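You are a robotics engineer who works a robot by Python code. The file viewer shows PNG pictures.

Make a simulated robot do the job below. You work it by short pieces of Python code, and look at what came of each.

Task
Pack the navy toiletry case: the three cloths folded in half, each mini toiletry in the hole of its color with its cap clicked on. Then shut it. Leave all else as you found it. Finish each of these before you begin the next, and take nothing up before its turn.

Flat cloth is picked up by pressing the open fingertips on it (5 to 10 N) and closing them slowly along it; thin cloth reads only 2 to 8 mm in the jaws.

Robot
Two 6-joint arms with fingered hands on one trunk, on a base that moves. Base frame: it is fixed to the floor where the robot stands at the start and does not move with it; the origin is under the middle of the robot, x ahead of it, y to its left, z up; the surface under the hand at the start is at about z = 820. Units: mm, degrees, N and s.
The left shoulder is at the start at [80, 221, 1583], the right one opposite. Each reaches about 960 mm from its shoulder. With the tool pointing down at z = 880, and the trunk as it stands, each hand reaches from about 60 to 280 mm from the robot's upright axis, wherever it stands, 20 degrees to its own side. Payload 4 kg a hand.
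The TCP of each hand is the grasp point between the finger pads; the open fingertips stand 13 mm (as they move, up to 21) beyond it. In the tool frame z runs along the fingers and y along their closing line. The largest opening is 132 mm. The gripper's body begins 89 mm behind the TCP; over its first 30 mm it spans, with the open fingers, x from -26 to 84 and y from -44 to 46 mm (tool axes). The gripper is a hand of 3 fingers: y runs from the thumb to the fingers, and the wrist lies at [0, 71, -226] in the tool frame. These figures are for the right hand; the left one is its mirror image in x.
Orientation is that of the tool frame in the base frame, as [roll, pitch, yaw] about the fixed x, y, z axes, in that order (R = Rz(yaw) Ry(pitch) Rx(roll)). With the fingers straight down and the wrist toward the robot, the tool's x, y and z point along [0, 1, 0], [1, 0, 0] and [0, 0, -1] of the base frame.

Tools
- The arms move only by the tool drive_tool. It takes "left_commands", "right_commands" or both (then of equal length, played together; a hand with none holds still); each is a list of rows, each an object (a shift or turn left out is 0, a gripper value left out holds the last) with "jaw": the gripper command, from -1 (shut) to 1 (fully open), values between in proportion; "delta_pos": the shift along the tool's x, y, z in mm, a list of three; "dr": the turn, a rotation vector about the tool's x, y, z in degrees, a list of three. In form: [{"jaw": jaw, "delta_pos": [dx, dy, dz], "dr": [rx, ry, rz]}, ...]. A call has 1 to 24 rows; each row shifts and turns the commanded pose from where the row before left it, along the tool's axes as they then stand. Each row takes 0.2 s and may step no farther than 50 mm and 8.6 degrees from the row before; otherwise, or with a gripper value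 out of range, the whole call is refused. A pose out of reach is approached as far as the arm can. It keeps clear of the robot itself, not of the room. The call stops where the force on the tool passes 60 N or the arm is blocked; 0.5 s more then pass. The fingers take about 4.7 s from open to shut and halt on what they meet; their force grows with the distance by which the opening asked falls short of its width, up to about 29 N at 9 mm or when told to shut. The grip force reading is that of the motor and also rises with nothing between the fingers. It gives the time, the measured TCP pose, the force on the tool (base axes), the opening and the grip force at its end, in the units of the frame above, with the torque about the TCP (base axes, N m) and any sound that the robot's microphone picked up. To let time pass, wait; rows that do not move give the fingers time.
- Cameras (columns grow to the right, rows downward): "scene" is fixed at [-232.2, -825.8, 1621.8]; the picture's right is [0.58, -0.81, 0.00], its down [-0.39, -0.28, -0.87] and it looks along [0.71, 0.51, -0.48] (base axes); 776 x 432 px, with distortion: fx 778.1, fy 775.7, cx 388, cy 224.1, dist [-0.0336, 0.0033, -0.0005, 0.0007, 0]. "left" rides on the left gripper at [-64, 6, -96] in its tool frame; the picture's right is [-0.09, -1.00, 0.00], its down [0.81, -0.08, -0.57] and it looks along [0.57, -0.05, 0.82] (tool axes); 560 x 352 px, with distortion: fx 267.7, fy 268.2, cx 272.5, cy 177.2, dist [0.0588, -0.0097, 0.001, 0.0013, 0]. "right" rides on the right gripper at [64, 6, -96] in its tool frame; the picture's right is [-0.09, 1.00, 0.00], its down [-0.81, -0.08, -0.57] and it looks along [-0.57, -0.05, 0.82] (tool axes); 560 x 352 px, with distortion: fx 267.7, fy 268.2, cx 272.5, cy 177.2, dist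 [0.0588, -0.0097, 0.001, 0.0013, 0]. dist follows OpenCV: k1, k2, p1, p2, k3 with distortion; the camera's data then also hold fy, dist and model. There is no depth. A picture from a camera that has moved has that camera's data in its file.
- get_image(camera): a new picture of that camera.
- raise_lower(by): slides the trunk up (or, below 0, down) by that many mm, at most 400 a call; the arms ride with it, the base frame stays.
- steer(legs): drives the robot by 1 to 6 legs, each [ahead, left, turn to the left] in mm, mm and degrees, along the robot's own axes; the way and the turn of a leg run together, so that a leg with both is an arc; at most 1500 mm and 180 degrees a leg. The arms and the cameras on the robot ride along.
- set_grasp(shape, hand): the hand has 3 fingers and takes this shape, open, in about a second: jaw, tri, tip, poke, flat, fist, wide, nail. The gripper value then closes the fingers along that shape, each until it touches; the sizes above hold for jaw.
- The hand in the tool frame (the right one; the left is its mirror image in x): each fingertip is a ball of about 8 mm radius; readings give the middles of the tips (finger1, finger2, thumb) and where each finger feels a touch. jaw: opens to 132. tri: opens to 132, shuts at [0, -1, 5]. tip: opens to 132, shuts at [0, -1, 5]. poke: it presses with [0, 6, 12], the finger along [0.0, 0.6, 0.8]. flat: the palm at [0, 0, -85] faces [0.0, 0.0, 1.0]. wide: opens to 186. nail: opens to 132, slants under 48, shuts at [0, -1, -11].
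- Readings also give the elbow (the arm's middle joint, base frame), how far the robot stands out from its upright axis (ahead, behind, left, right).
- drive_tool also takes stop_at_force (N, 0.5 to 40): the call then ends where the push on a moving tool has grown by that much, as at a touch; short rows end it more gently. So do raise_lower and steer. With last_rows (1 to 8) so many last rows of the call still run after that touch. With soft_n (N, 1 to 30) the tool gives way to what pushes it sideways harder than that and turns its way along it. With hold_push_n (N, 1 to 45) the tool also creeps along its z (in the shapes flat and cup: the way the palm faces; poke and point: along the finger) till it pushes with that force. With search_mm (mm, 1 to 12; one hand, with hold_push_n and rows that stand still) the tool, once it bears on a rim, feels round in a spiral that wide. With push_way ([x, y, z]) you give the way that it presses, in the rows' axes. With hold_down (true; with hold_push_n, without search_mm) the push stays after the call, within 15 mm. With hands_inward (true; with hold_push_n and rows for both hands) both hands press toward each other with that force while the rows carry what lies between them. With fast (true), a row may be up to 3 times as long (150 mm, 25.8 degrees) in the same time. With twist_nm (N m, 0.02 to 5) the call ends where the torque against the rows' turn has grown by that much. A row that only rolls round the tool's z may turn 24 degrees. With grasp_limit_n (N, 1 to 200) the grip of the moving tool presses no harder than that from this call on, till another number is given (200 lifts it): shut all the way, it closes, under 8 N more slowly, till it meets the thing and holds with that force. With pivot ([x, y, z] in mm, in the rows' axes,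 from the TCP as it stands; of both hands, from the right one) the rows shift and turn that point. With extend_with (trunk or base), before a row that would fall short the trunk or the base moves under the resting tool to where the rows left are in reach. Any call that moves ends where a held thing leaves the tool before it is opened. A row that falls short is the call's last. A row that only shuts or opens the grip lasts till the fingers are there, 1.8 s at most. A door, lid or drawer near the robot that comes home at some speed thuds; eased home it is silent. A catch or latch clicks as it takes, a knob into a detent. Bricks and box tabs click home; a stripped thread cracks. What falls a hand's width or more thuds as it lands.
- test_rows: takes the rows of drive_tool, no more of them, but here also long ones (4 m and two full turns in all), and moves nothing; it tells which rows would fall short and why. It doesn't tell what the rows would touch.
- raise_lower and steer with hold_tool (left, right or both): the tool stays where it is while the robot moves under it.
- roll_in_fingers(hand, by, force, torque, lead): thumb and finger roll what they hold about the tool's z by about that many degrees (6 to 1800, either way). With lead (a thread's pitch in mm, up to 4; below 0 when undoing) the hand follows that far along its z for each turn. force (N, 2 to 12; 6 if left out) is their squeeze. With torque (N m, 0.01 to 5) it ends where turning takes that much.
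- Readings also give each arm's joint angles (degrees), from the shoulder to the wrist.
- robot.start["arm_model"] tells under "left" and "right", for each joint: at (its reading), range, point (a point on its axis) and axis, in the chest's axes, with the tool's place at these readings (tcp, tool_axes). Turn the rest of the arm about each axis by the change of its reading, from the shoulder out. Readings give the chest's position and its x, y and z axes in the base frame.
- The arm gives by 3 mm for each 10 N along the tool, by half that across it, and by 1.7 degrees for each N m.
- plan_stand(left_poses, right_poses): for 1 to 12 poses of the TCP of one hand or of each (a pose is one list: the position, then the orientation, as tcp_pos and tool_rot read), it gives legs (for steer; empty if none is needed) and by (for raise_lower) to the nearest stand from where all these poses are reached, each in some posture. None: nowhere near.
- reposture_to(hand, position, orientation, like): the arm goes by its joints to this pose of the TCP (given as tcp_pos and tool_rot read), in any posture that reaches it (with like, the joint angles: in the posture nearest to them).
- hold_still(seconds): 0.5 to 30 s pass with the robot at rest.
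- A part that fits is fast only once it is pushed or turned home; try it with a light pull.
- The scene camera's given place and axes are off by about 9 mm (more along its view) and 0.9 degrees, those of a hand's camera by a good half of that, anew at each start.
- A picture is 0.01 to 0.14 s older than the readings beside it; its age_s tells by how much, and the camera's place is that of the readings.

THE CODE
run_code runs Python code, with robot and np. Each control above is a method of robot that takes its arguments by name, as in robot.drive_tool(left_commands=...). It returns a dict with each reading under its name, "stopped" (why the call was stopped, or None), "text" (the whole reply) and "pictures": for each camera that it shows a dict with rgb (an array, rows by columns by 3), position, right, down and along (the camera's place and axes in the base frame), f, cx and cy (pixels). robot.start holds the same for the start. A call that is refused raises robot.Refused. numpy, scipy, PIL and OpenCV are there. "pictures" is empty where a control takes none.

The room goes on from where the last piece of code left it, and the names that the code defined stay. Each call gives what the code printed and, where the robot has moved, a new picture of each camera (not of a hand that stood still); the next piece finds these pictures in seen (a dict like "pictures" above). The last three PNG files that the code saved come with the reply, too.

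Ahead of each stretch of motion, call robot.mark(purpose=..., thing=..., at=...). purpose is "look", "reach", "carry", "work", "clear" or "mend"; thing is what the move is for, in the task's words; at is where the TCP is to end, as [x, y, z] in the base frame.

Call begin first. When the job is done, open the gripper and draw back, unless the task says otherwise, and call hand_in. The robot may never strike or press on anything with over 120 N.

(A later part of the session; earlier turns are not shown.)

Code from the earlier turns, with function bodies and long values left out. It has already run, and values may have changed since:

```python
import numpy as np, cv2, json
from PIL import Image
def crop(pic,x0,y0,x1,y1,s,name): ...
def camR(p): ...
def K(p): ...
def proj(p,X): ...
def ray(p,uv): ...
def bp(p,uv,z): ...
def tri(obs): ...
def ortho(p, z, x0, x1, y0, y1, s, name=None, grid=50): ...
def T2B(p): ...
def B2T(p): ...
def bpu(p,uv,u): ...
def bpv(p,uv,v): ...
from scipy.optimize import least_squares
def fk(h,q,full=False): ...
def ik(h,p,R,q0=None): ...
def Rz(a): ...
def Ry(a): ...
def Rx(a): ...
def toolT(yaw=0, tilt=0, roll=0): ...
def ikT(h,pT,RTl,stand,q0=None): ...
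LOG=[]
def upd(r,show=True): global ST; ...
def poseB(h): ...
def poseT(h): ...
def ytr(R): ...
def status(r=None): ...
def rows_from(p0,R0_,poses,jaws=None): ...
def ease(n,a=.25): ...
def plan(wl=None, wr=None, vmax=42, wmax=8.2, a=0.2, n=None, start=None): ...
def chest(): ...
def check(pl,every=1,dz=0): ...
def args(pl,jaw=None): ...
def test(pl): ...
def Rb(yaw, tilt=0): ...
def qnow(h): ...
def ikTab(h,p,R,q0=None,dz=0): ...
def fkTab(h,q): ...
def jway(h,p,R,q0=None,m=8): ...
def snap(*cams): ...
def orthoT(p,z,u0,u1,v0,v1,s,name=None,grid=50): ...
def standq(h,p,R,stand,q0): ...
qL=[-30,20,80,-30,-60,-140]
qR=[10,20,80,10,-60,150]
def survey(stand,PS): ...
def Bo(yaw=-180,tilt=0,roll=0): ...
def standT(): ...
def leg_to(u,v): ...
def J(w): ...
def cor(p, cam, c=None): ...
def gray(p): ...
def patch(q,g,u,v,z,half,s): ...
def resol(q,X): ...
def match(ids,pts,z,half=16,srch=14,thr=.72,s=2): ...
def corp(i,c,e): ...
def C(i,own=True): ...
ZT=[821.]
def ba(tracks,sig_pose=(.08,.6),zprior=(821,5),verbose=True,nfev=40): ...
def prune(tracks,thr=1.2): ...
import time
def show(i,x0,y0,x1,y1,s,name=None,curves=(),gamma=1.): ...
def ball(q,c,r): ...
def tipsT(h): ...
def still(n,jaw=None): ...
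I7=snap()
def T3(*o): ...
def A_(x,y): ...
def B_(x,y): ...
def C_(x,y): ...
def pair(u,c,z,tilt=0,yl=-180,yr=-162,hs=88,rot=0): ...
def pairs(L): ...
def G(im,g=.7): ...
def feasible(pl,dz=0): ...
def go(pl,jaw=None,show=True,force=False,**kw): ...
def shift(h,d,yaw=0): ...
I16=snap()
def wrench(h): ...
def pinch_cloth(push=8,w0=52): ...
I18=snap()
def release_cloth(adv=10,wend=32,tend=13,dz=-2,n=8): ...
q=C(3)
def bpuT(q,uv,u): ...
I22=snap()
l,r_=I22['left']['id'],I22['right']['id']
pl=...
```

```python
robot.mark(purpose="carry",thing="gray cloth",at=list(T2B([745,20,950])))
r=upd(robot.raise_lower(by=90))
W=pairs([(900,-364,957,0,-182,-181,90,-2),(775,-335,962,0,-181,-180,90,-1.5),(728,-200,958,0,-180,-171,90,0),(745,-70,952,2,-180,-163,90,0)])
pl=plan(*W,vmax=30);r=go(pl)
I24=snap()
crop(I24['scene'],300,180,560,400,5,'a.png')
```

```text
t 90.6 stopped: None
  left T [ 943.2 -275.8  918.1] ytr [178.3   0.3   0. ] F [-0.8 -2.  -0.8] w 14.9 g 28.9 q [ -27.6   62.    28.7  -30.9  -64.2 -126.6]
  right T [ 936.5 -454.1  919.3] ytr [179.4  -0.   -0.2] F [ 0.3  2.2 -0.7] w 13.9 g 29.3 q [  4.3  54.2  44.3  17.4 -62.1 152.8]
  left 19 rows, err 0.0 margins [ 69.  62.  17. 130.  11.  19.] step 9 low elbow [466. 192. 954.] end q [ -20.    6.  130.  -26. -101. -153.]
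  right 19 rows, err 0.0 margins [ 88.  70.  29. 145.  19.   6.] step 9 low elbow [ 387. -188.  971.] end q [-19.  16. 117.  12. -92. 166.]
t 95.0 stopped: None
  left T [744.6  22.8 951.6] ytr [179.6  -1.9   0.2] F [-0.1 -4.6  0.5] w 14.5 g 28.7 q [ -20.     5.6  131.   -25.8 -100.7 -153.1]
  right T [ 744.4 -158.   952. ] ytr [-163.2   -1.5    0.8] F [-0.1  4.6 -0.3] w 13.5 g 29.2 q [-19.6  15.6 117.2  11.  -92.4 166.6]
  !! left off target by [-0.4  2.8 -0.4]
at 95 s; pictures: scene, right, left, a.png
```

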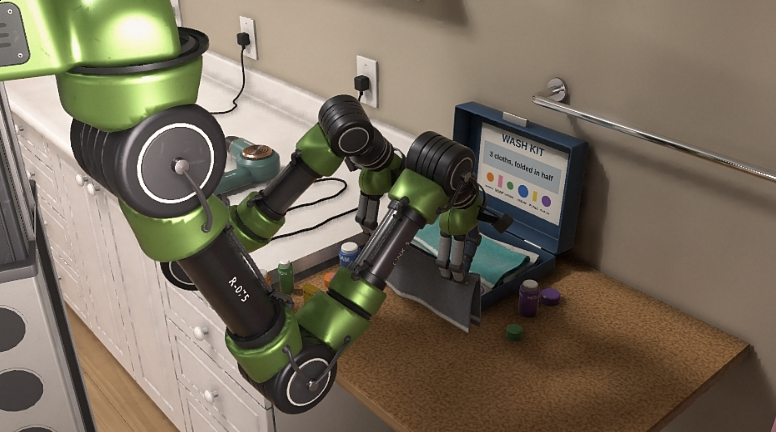

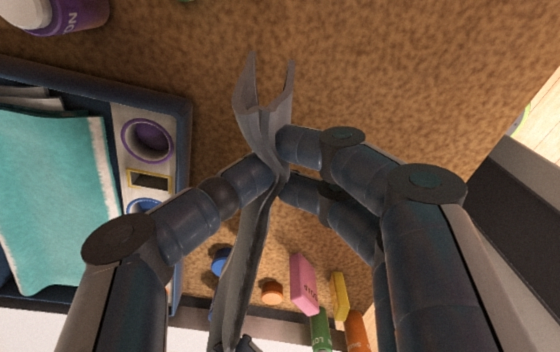

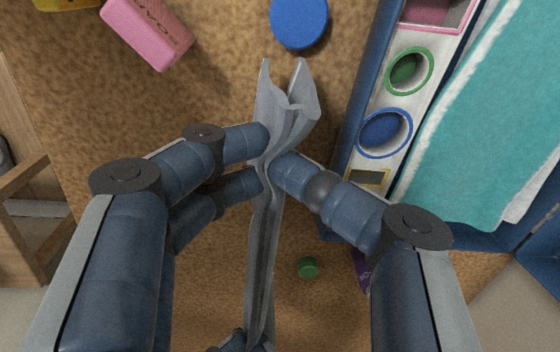

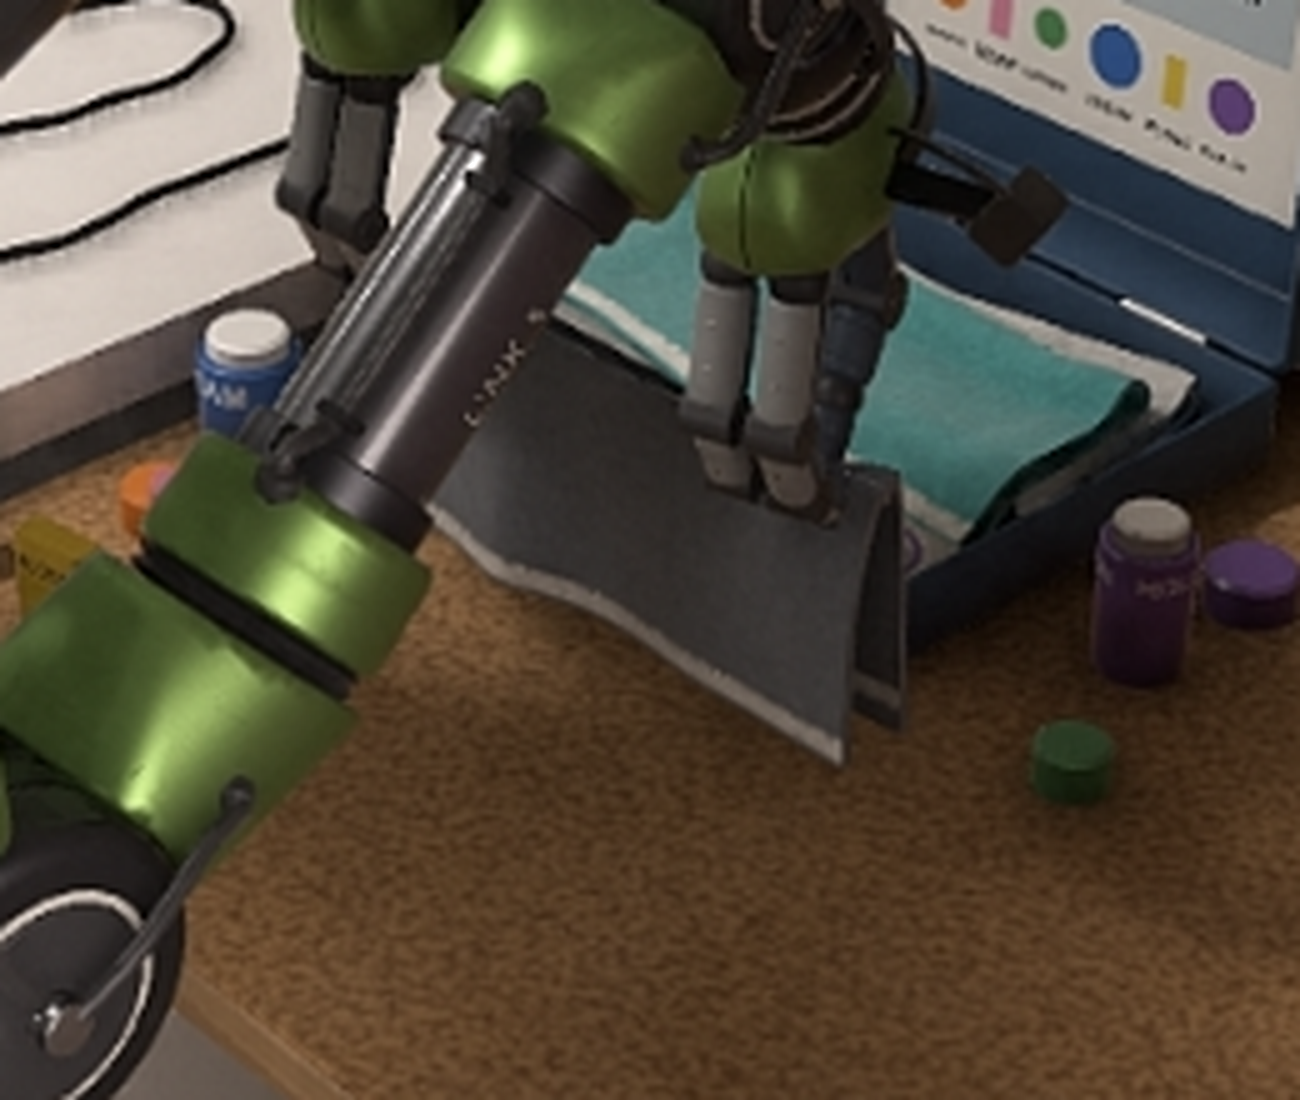

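```python
robot.mark(purpose="carry",thing="gray cloth",at=list(T2B([980,102,861])))
W=pairs([(778,-30,948,2,-180,-162,89.6),(814,10,930,0,-180,-160,89.6),(850,13,914,0,-180,-160,89.6,-1),(890,12,902,0,-180,-160,89.6,-1.5),(938,11,884,-1,-180,-162,89.6,-1.5),(977,11,861,-3,-181,-164,89.6,-1.5)])
pl=plan(*W,vmax=18);r=go(pl)
I25=snap()
crop(I25['scene'],380,160,600,340,5,'a.png')
l,r_=I25['left']['id'],I25['right']['id']
Image.fromarray(np.hstack([G(ortho(C(l),843,850,1050,40,170,4,None,25)),G(ortho(C(r_),843,850,1050,-150,-20,4,None,25))])).save('b.png')
```

```text
left 19 rows, err 0.0 margins [ 88.  72.  17. 139.  15.   6.] step 5 low elbow [466. 196. 954.] end q [   5.   26.   84.   -9.  -75. -166.]
  right 19 rows, err 0.0 margins [ 79.  69.  30. 153.  23.   2.] step 8 low elbow [ 394. -171.  974.] end q [-26.  55.  32.   9. -51. 167.]
t 99.7 stopped: None
  left T [979.6 102.5 861.9] ytr [179.3   2.8   0.1] F [-2.1 -3.1  2.6] w 14.5 g 28.9 q [   5.1   25.6   86.2   -9.   -75.4 -166. ]
  right T [975.9 -77.3 862.6] ytr [-164.1    2.6   -0.9] F [-1.2  4.   0.9] w 12.9 g 28.5 q [-26.8  53.5  36.6   8.1 -53.3 168.1]
at 100 s; pictures: scene, right, left, a.png, b.png
```

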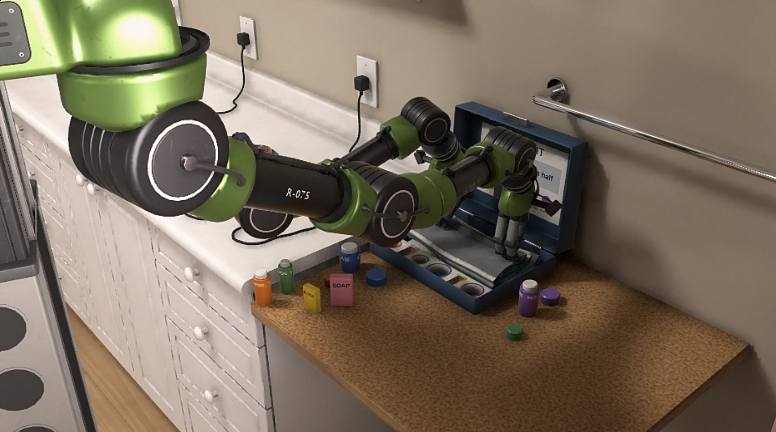

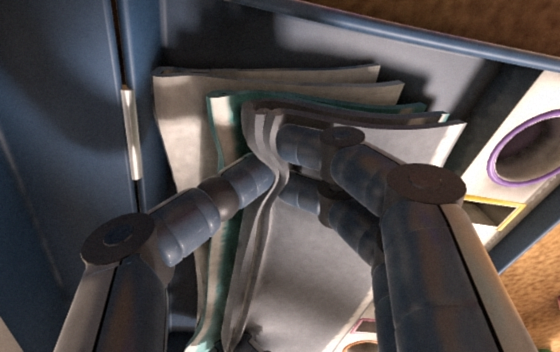

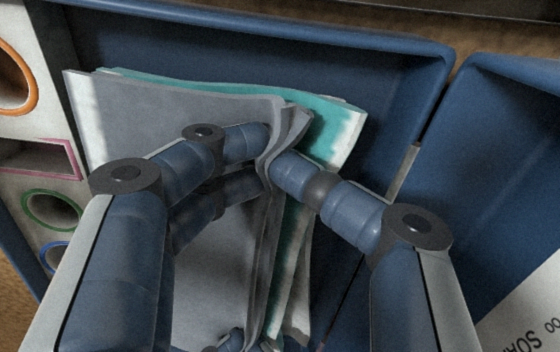

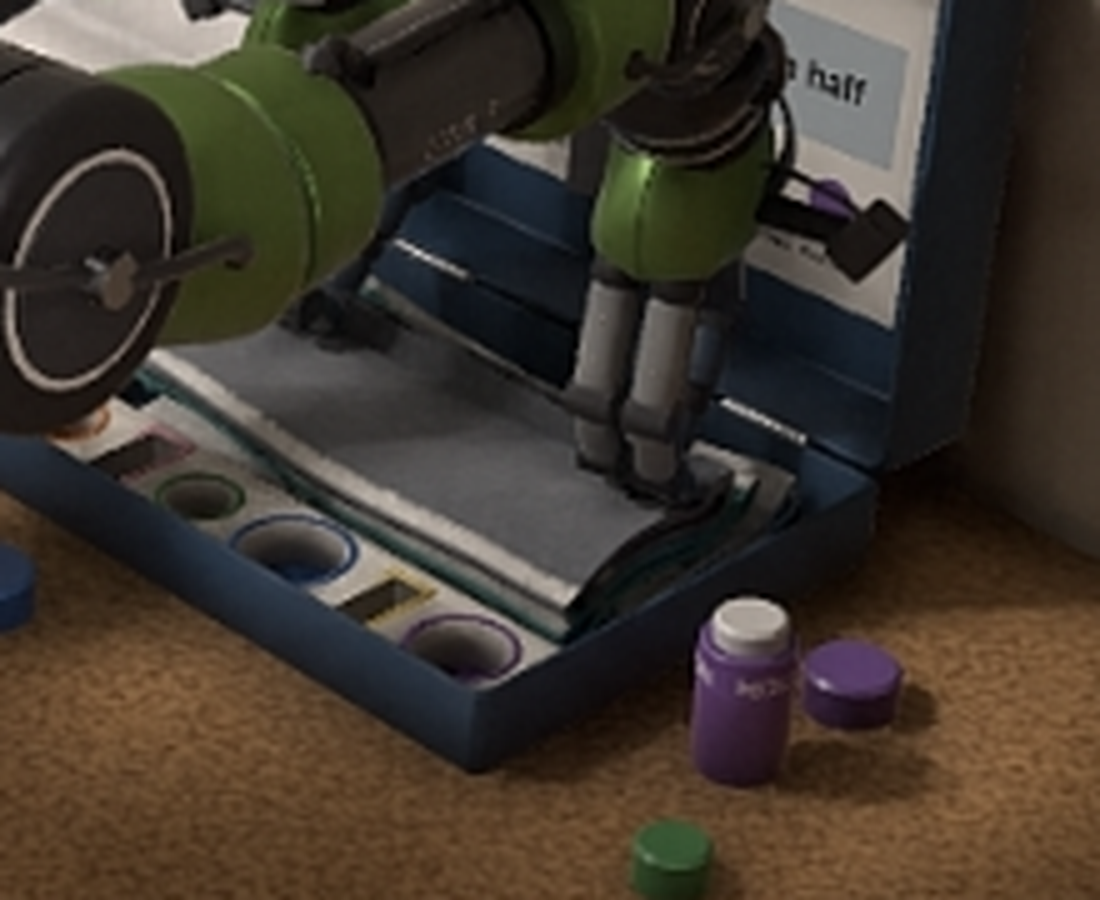

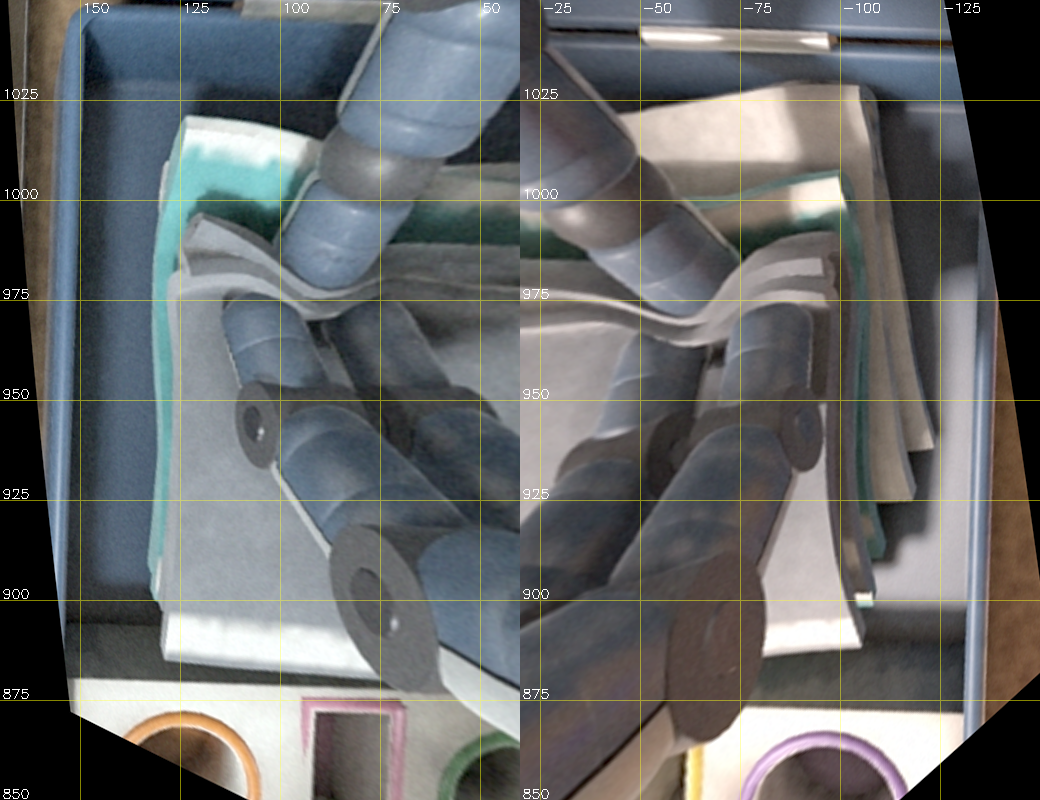

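```python
pl=release_cloth(adv=10,wend=31,tend=15,dz=-1.5)
for h in pl:print(h,pl[h]['poses'][-1][0])
robot.mark(purpose="clear",thing="gray cloth",at=list(T2B([930,90,945])))
r=go(pl)
I26=snap('left','right')
pl=plan([([998,102,895],Bo(-180,12)),([925,95,950],Bo(-180,4))],[([993,-74,895],Bo(-163,12)),([925,-85,950],Bo(-160,4))],vmax=26)
r=go(pl,J(50))
I27=snap()
l,r_=I27['left']['id'],I27['right']['id']
Image.fromarray(np.hstack([G(ortho(C(l),848,800,1060,-150,170,2.7,None,25)),G(ortho(C(r_),848,800,1060,-150,170,2.7,None,25))])).save('a.png')
l,r_=I26['left']['id'],I26['right']['id']
Image.fromarray(np.hstack([G(ortho(C(l),845,850,1050,40,170,4,None,25)),G(ortho(C(r_),845,850,1050,-150,-20,4,None,25))])).save('b.png')
```

```text
left [1001.6  102.3  868.5]
right [998.2 -73.1 868.7]
  left 8 rows, err 0.0 margins [102.  85.  55. 148.  42.   7.] step 2 low elbow [557. 200. 980.] end q [   4.   19.   92.  -16.  -58. -162.]
  right 8 rows, err 0.0 margins [ 80.  72.  36. 156.  63.   4.] step 3 low elbow [ 533. -135. 1073.] end q [-27.  43.  53.   7. -41. 167.]
t 101.9 stopped: None
  left T [1002.   101.8  868.5] ytr [179.2 -14.7  -0.3] F [-1.2 -0.4  0.5] w 32.3 g 0.2 q [   3.7   18.5   93.2  -15.5  -58.9 -162.7]
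  right T [998.  -73.5 868.6] ytr [-163.6  -14.3    3.9] F [-1.7  0.   0.5] w 30.0 g 0.1 q [-27.6  42.   54.6   6.7 -42.4 167.1]
  left 6 rows, err 0.0 margins [103.  86.  39. 149.  28.   7.] step 6 low elbow [565. 197. 984.] end q [   1.   21.  108.  -13.  -87. -165.]
  right 6 rows, err 0.0 margins [ 80.  80.  52. 155.  42.   6.] step 6 low elbow [ 519. -142. 1058.] end q [-26.  40.  76.   9. -73. 166.]
t 104.8 stopped: None
  left T [924.7  93.6 949.2] ytr [179.9  -4.1   0. ] F [ 0.1 -0.9  0.1] w 50.5 g 0.1 q [   1.2   19.9  109.4  -13.2  -86.8 -165.3]
  right T [925.4 -87.1 948.6] ytr [-159.7   -4.     1.7] F [ 0.3  0.9 -0.8] w 49.8 g 0.0 q [-26.3  38.8  77.3   9.  -72.8 165.8]
  !! right off target by [ 0.4 -2.1 -1.4]
at 105 s; pictures: scene, right, left, a.png, b.png
```

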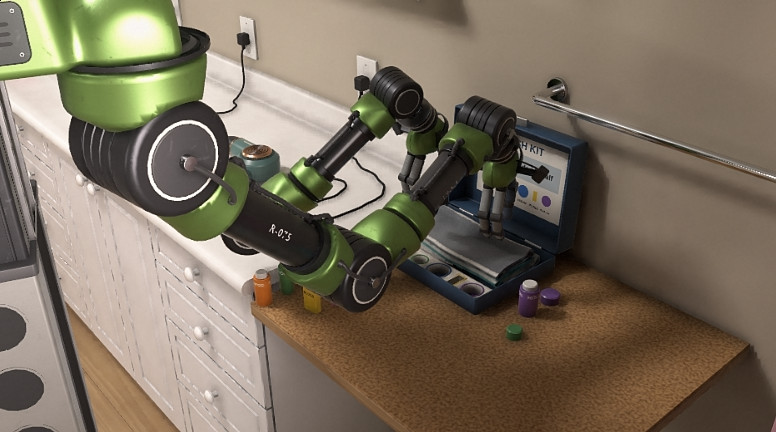

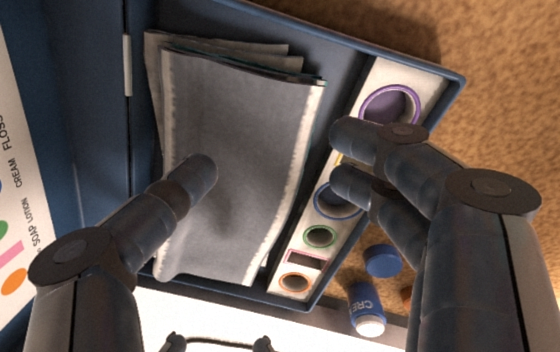

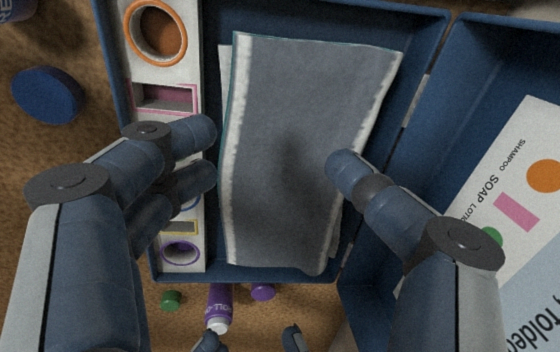

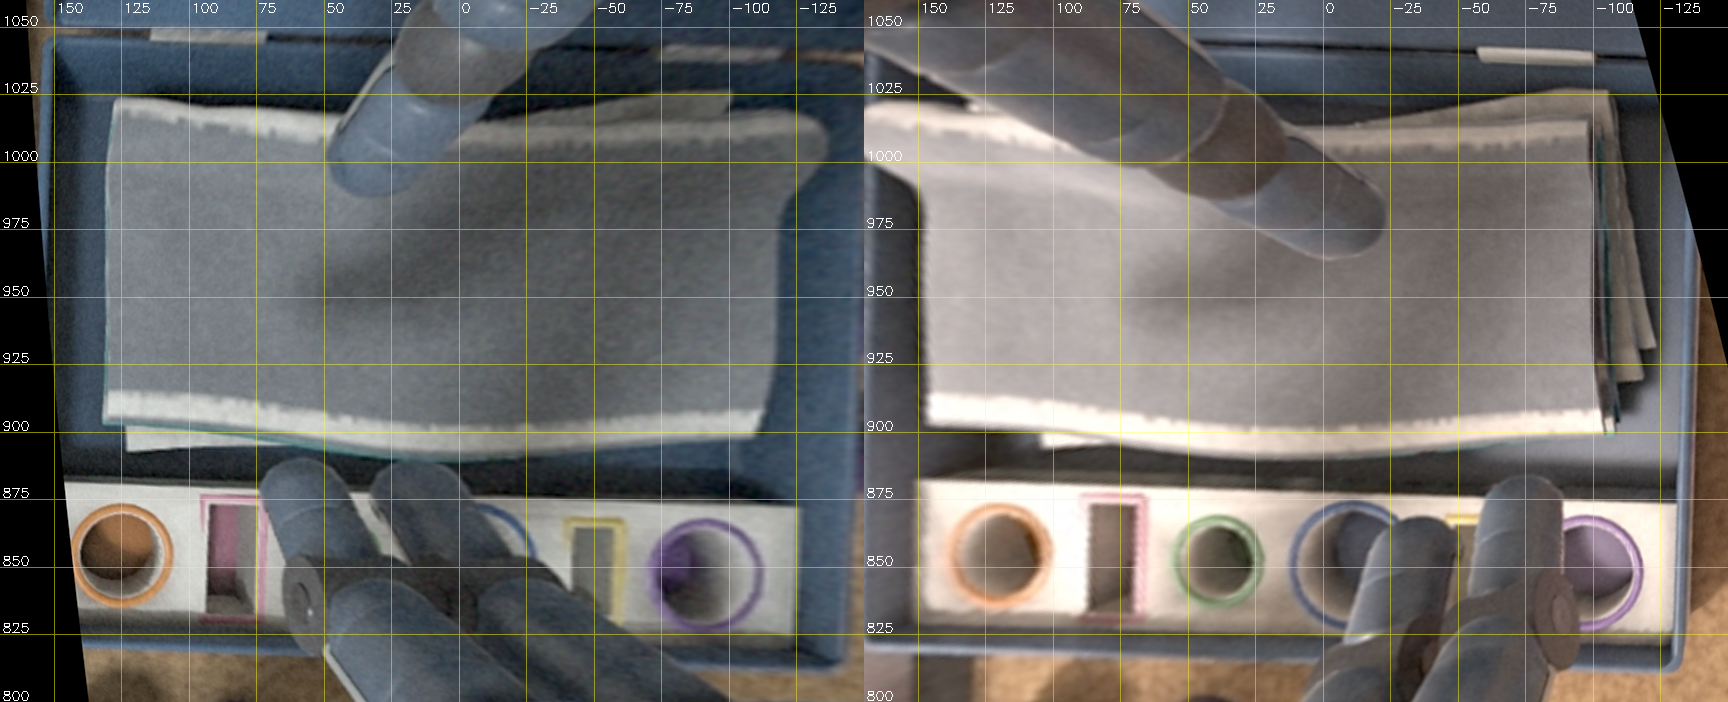

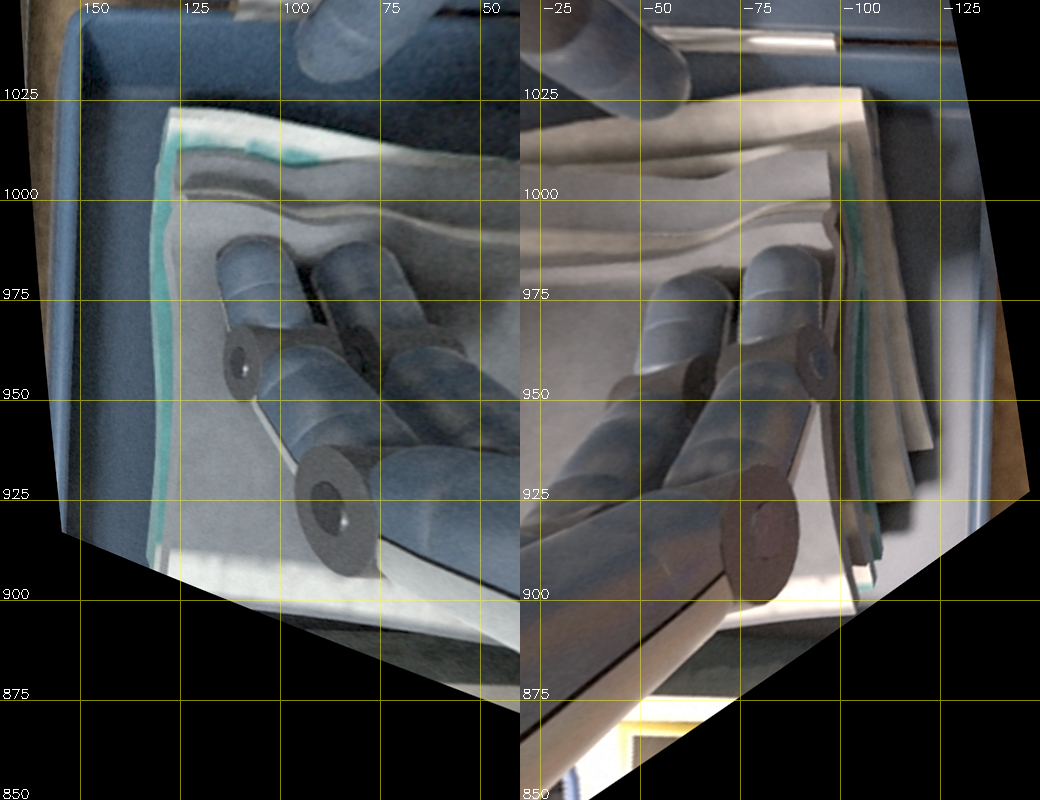

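```python
hid=[i for i,e in enumerate(LOG) if e['cam']!='scene']
# drop duplicates (same pose)
keep=[]
for i in hid:
    if not any(LOG[j]['cam']==LOG[i]['cam'] and np.linalg.norm(LOG[j]['pic']['position']-LOG[i]['pic']['position'])<4 for j in keep): keep.append(i)
sc=I27['scene']['id'];print(keep,sc)
ZT[0]=820.5
idW=I7['scene']['id'];idT=I18['scene']['id'];idG=I24['scene']['id']
def free(u,v,m=17):
    for (a,b,r) in[(567,156,16),(620,158,14),(757,140,21),(763,72,21),(696,121,14),(669,58,24),(618,78,19),(815,-212,13),(868,-175,18),(925,-185,18)]:
        if np.hypot(u-a,v-b)<r+m:return False
    return True
t0=time.time();TR2=[]
reg=lambda u0,u1,v0,v1,st:[(u,v) for u in range(u0,u1+1,st) for v in range(v0,v1+1,st) if free(u,v)]
TR2+=match(keep+[3],reg(560,800,45,150,20)+reg(815,1075,-222,-158,20),820.5,half=12,srch=4,thr=.72)
TR2+=match([i for i in keep if i>=idW]+[sc],reg(562,795,-215,25,26),820.5,half=12,srch=4,thr=.72)
TR2+=match([i for i in keep if i>=idT]+[sc],reg(562,800,-470,-240,32),820.5,half=12,srch=4,thr=.72)
TR2+=match([i for i in keep if i>=idG]+[sc],reg(830,1060,-470,-250,32),820.5,half=12,srch=4,thr=.72)
# cloth surfaces as they first lay (free height)
TC=match([i for i in keep if i<15]+[3],[(u,v) for u in range(575,780,34) for v in range(-200,10,34)],824.7,half=12,srch=4,thr=.72)
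TC+=match([i for i in keep if i<=I16['right']['id']]+[3],[(u,v) for u in range(575,780,34) for v in range(-455,-250,34)],824.7,half=12,srch=4,thr=.72)
for t in TC:t['dz']=4.
TR2+=TC
print(len(TR2),time.time()-t0)
ba(TR2,zprior=(820.5,.6),verbose=False);TR2=prune(TR2,1.);ba(TR2,zprior=(820.5,.6))
d=np.abs(cv2.GaussianBlur(gray(LOG[3]['pic']),(0,0),.7)-cv2.GaussianBlur(gray(LOG[sc]['pic']),(0,0),.7))
Image.fromarray(np.hstack([show(3,440,230,600,350,5),show(sc,440,230,600,350,5)])).save('a.png')
```

```text
[1, 2, 4, 5, 7, 8, 10, 11, 13, 14, 15, 16, 20, 21, 23, 24, 26, 27, 32, 33, 34, 35, 36, 37, 39, 41, 43, 44, 46, 47, 49, 50, 52, 53, 55, 56, 59, 61, 62, 64, 65, 67, 68, 70, 71, 73, 74, 75, 76, 78, 79] 77
236 4.3784613609313965
scene [-0.1  -0.36 -0.88  3.18  0.62 -3.51] +- [0.06 0.06 0.04 1.37 1.41 1.16]
left [-0.06 -0.34  0.12  0.28  1.6  -5.93] +- [0.05 0.06 0.05 0.45 0.54 0.52]
right [-0.07  0.84 -0.46  1.89 -0.42 -1.89] +- [0.05 0.05 0.05 0.36 0.46 0.54]
zt 820.2 +- 0.5 cost 152 it 2
   1 right 25 med px 0.11 [-0.01  0.03  0.01  0.11 -0.44 -0.23]
   3 scene 90 med px 0.09 
   4 left 15 med px 0.15 [ 0.05 -0.03  0.04  0.4   0.28  0.03]
   5 right 7 med px 0.12 [ 0.03  0.   -0.04  0.04  0.01 -0.2 ]
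   7 left 16 med px 0.09 [ 0.03 -0.02  0.04  0.03  0.39  0.14]
   8 right 59 med px 0.11 [ 0.05 -0.03 -0.   -0.24  0.05  0.17]
   10 left 62 med px 0.13 [-0.    0.01  0.03  0.03  0.02 -0.13]
   11 right 62 med px 0.11 [ 0.    0.02 -0.03 -0.24  0.11 -0.04]
   13 left 39 med px 0.13 [ 0.01 -0.    0.04  0.04 -0.15 -0.08]
   14 right 48 med px 0.09 [ 0.01  0.02 -0.02  0.1  -0.02 -0.04]
   20 left 34 med px 0.08 [ 0.01 -0.02  0.01  0.08 -0.05 -0.12]
   21 right 34 med px 0.06 [-0.02  0.    0.   -0.12 -0.09 -0.01]
   23 left 4 med px 0.13 [ 0.    0.01 -0.02 -0.11  0.08 -0.04]
   24 right 13 med px 0.04 [ 0.01  0.01  0.    0.16 -0.14 -0.01]
   32 left 1 med px 0.25 [ 0.    0.02 -0.04 -0.41 -0.02 -0.05]
   43 left 6 med px 0.09 [0.   0.01 0.   0.03 0.1  0.05]
   44 right 4 med px 0.06 [-0.   -0.   -0.   -0.03 -0.01  0.  ]
   46 left 13 med px 0.17 [ 0.   -0.   -0.03 -0.04  0.22  0.28]
   47 right 50 med px 0.07 [ 0.02  0.02  0.03  0.3  -0.04  0.09]
   52 left 49 med px 0.08 [ 0.01  0.    0.    0.09 -0.03  0.09]
   53 right 29 med px 0.05 [-0.    0.    0.01  0.01 -0.17  0.03]
   61 left 9 med px 0.23 [ 0.01 -0.02  0.    0.14  0.22  0.14]
   62 right 3 med px 0.10 [-0.01 -0.01 -0.01  0.06 -0.04 -0.07]
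   64 left 2 med px 0.09 [-0.01  0.03 -0.03 -0.39  0.1   0.26]
   65 right 21 med px 0.06 [ 0.02 -0.01  0.01 -0.03  0.02  0.24]
   70 left 60 med px 0.07 [ 0.01  0.03  0.    0.01 -0.1  -0.1 ]
   71 right 31 med px 0.04 [-0.01  0.01  0.01  0.01 -0.15  0.08]
   74 right 2 med px 0.05 [-0.01  0.    0.02 -0.08 -0.16 -0.04]
   77 scene 94 med px 0.04 
   78 left 18 med px 0.07 [ 0.    0.02  0.01 -0.04  0.08 -0.14]
   79 right 6 med px 0.03 [-0.   -0.   -0.    0.06 -0.04  0.01]
at 105 s; pictures: a.png
```

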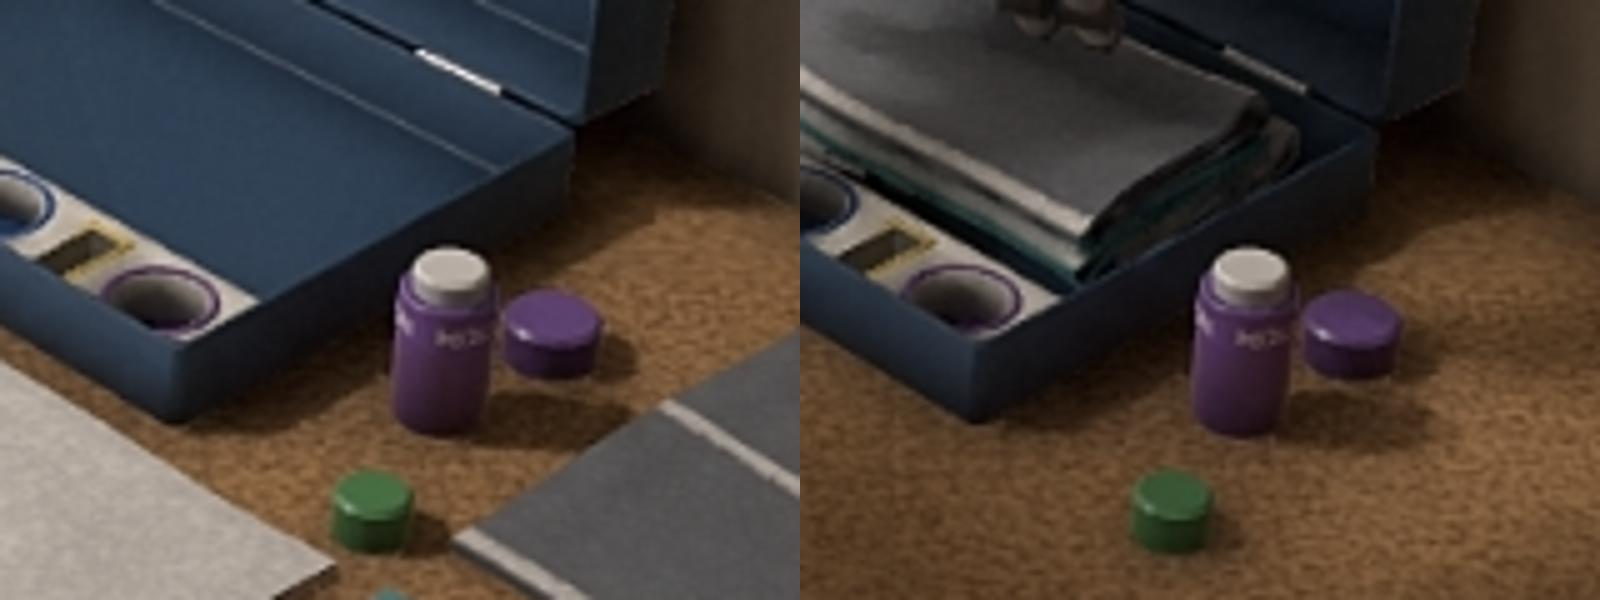

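```python
from scipy.ndimage import map_coordinates
def chroma(rgb):
    a=rgb.astype(np.float32)+12;return a/a.sum(2,keepdims=True)
def edgefit(x0,curve,ids,srch=(4,2.5,1.5),mode='rgb',free=None,verbose=True,minstr=6,prior=None,want=None):
    # curve(x,q)-> (pts2d (n,2), normals (n,2), valid mask)
    x=np.array(x0,float);Q={i:C(i) for i in ids};IM={i:cv2.GaussianBlur(LOG[i]['pic']['rgb'].astype(np.float32),(0,0),.6) for i in ids}
    fr=np.arange(len(x)) if free is None else np.array(free)
    for S in srch:
        obs={};ts=np.arange(-S-1,S+1.01,.2)
        for i in ids:
            P2,N2,ok=curve(x,Q[i]);H,W=IM[i].shape[:2]
            ok=ok&(P2[:,0]>3)&(P2[:,1]>3)&(P2[:,0]<W-4)&(P2[:,1]<H-4)
            XY=P2[:,None]+N2[:,None]*ts[None,:,None]
            pr=np.stack([map_coordinates(IM[i][...,c],[XY[...,1],XY[...,0]],order=1,mode='nearest') for c in range(3)],-1)
            d=pr[:,10:]-pr[:,:-10];tt=ts[5:-5]
            g=np.linalg.norm(d,axis=2)
            if want is not None: g=g*want(pr[:,:-10],pr[:,10:])
            k=g.argmax(1);ok&=(k>0)&(k<len(tt)-1)&(g.max(1)>minstr)
            obs[i]=(np.where(ok)[0],P2[ok]+N2[ok]*tt[k[ok]][:,None])
        def f(y,parts=False):
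            xx=x.copy();xx[fr]=y;res=[]
            for i in ids:
                P2,N2,_=curve(xx,Q[i]);k,E=obs[i];res.append(((P2[k]-E)*N2[k]).sum(1))
            if parts:return res
            return np.r_[np.concatenate(res),(xx-np.array(x0))/(np.array(prior) if prior is not None else 30.)]
        s=least_squares(f,x[fr],loss='cauchy',f_scale=.4);x[fr]=s.x
    if verbose:
        with np.printoptions(precision=2):print(x,[(i,len(r),round(float(np.median(np.abs(r))),2) if len(r) else None) for i,r in zip(ids,f(s.x,True))])
    return x
def poly2d(q,X,closed=True,centre=None):
    P2=proj(q,X);T=np.roll(P2,-1,0)-np.roll(P2,1,0) if closed else np.gradient(P2,axis=0)
    N=np.c_[T[:,1],-T[:,0]];N/=np.linalg.norm(N,axis=1,keepdims=True)+1e-9
    c=P2.mean(0) if centre is None else proj(q,centre)[0]
    if ((P2-c)*N).sum()<0:N=-N
    return P2,N
AN=np.linspace(0,2*np.pi,72,endpoint=False)
def circ3(u,v,z,r,a=AN): return np.c_[u+r*np.cos(a),v+r*np.sin(a),np.full(len(a),z)]
def ringc(x,q):
    P2,N=poly2d(q,circ3(*x[:4]));return P2,N,np.ones(len(P2),bool)
def sat(a): return (a.max(-1)-a.min(-1))/(a.max(-1)+15)
def toWhite(a,b): return np.clip((sat(a)-sat(b))*6,0,1)*(b.sum(-1)>a.sum(-1))
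HOLE={}
for n,(v,r),ids in[('orange',(122,19),[7,78,79,70,52,43,23,74]),('green',(39,17),[7,10,43,52,70,78,79,56,20]),('blue',(-11,24),[7,10,52,70,20,56,79,71]),('purple',(-95,21),[7,10,11,21,53,71,44,79,78,14])]:
    ids=[i for i in ids if LOG[i]['cam']!='scene']
    print(n,end=' ');HOLE[n]=edgefit([850+v*.025,v,843,r],ringc,ids,srch=(6,4,2.5,1.5),want=toWhite)
def cl(P2): return np.vstack([P2,P2[:1]])
Image.fromarray(np.vstack([G(ortho(C(i),HOLE['green'][2],815,885,-130,160,5.5,None,10)) for i in(7,78,79)])).save('a.png')
```

```text
orange [853.57 124.41 844.15  19.75] [(7, 18, 0.53), (78, 55, 0.24), (79, 67, 0.26), (70, 0, None), (52, 0, None), (43, 38, 0.12), (23, 10, 0.96), (74, 21, 0.27)]
green [850.83  42.88 843.84  17.73] [(7, 37, 0.89), (10, 23, 0.91), (43, 62, 0.12), (52, 68, 0.1), (70, 68, 0.14), (78, 9, 0.29), (79, 57, 0.29), (56, 5, 0.71), (20, 29, 0.7)]
blue [848.9   -8.45 844.27  24.49] [(7, 48, 0.92), (10, 49, 0.52), (52, 62, 0.31), (70, 60, 0.3), (20, 36, 0.63), (56, 2, 1.29), (79, 45, 0.36), (71, 25, 0.09)]
purple [845.93 -96.44 843.99  21.46] [(7, 58, 0.4), (10, 65, 0.49), (11, 65, 0.31), (21, 64, 0.51), (53, 64, 0.32), (71, 70, 0.32), (44, 47, 0.33), (79, 38, 0.14), (78, 65, 0.49), (14, 58, 0.33)]
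at 105 s; pictures: a.png
```

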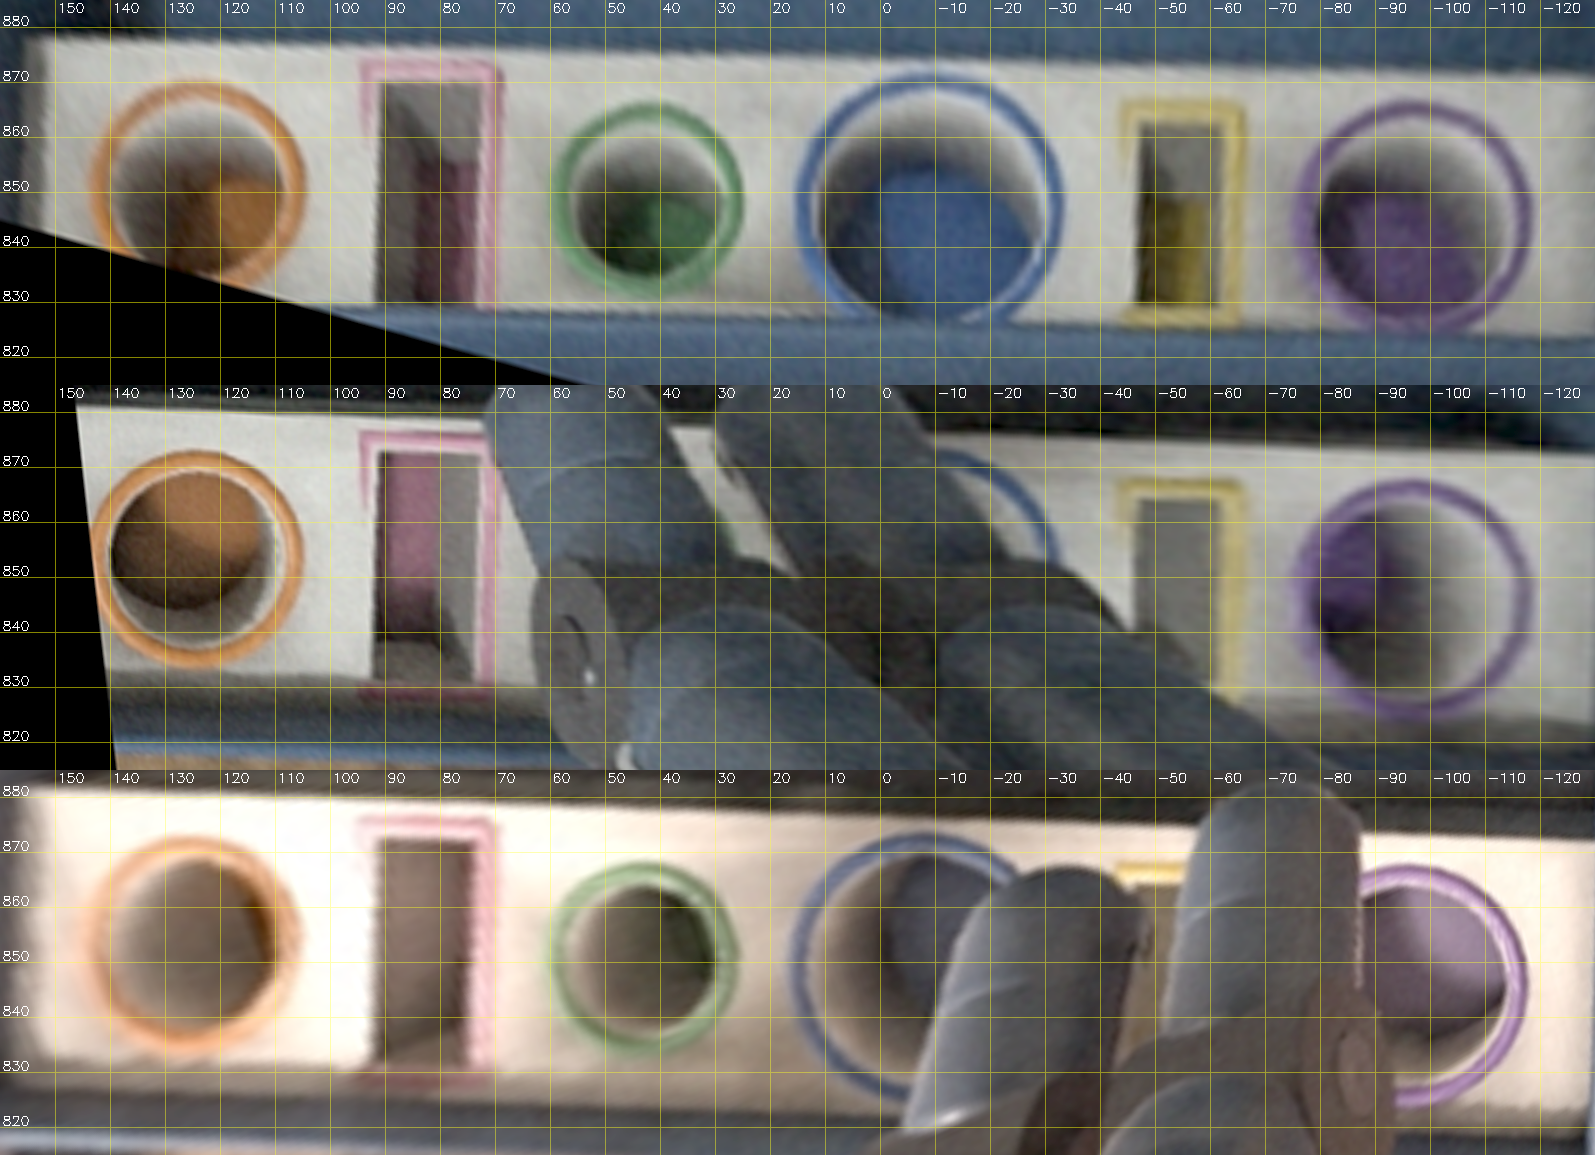

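```python
for n,ids in[('orange',[78,79,43,74]),('green',[43,52,70,79]),('blue',[52,70,79,71,53,56]),('purple',[53,71,44,79,78,56,52])]:
    print(n,end=' ');HOLE[n]=edgefit(HOLE[n],ringc,ids,srch=(2.5,1.5,1.2),want=toWhite)
A=np.array([HOLE[k] for k in HOLE]);k1,k0=np.polyfit(A[:,1],A[:,0],1);CY=-np.degrees(np.arctan(k1));print('case yaw %.2f'%CY,k0,A[:,0]-k1*A[:,1]-k0)
def tile(ids,X,half=60,s=3,curves=None,gamma=.75,cols=4):
    T=[]
    for i in ids:
        q=C(i);c=proj(q,X)[0];H,W=q['rgb'].shape[:2]
        sc_=q['f']/np.linalg.norm(np.array(X)-q['position']);hp=half*sc_;n=400
        M=np.array([[n/2/hp,0,n/2-c[0]*n/2/hp],[0,n/2/hp,n/2-c[1]*n/2/hp]])
        im=G(cv2.warpAffine(q['rgb'],M,(n,n),flags=cv2.INTER_CUBIC),gamma)
        for cv in (curves(q) if curves else []):
            cv=np.asarray(cv)@M[:,:2].T+M[:,2]
            if np.abs(cv).max()<1e4: cv2.polylines(im,[np.round(cv*16).astype(np.int32)],False,(255,255,0),1,cv2.LINE_AA,4)
        cv2.putText(im,str(i),(4,16),0,.6,(255,0,0),2);T.append(im)
    while len(T)%cols:T.append(np.zeros_like(T[0]))
    return np.vstack([np.hstack(T[k:k+cols]) for k in range(0,len(T),cols)])
def visible(X,ids=None,m=10):
    out=[]
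    for i in (ids or keep):
        q=C(i);c=proj(q,X)[0]
        if m<c[0]<560-m and m<c[1]<352-m: out.append((i,int(np.linalg.norm(np.array(X)-q['position']))))
    return out
print(visible([669,58,860]));print(visible([757,140,850]));print(visible([868,-175,850]))
Image.fromarray(tile([3,4,11,14,21,53,71,52,70,20,15,8],[655,70,850],55)).save('a.png')
```

```text
orange [853.62 124.39 844.19  19.72] [(78, 54, 0.21), (79, 66, 0.22), (43, 38, 0.18), (74, 21, 0.22)]
green [850.84  42.89 843.91  17.73] [(43, 59, 0.2), (52, 68, 0.19), (70, 67, 0.17), (79, 57, 0.4)]
blue [849.01  -8.38 844.35  24.48] [(52, 61, 0.23), (70, 59, 0.21), (79, 42, 0.37), (71, 25, 0.18), (53, 21, 0.02), (56, 0, None)]
purple [846.16 -96.27 844.26  21.56] [(53, 64, 0.19), (71, 71, 0.19), (44, 42, 0.25), (79, 36, 0.15), (78, 65, 0.34), (56, 31, 0.46), (52, 1, 0.64)]
case yaw -1.94 849.376481111356 [ 0.   0.  -0.1  0. ]
[(4, 408), (11, 469), (14, 341), (21, 379), (24, 328), (52, 203), (53, 347), (62, 403), (70, 206), (71, 348), (79, 384)]
[(4, 473), (11, 539), (21, 449), (24, 341), (53, 412), (62, 411), (71, 413), (79, 392)]
[(7, 388), (10, 476), (11, 417), (13, 342), (20, 383), (21, 290), (43, 374), (44, 202), (52, 353), (53, 230), (61, 370), (62, 207), (70, 357), (71, 235), (78, 391)]
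at 105 s; pictures: a.png
```

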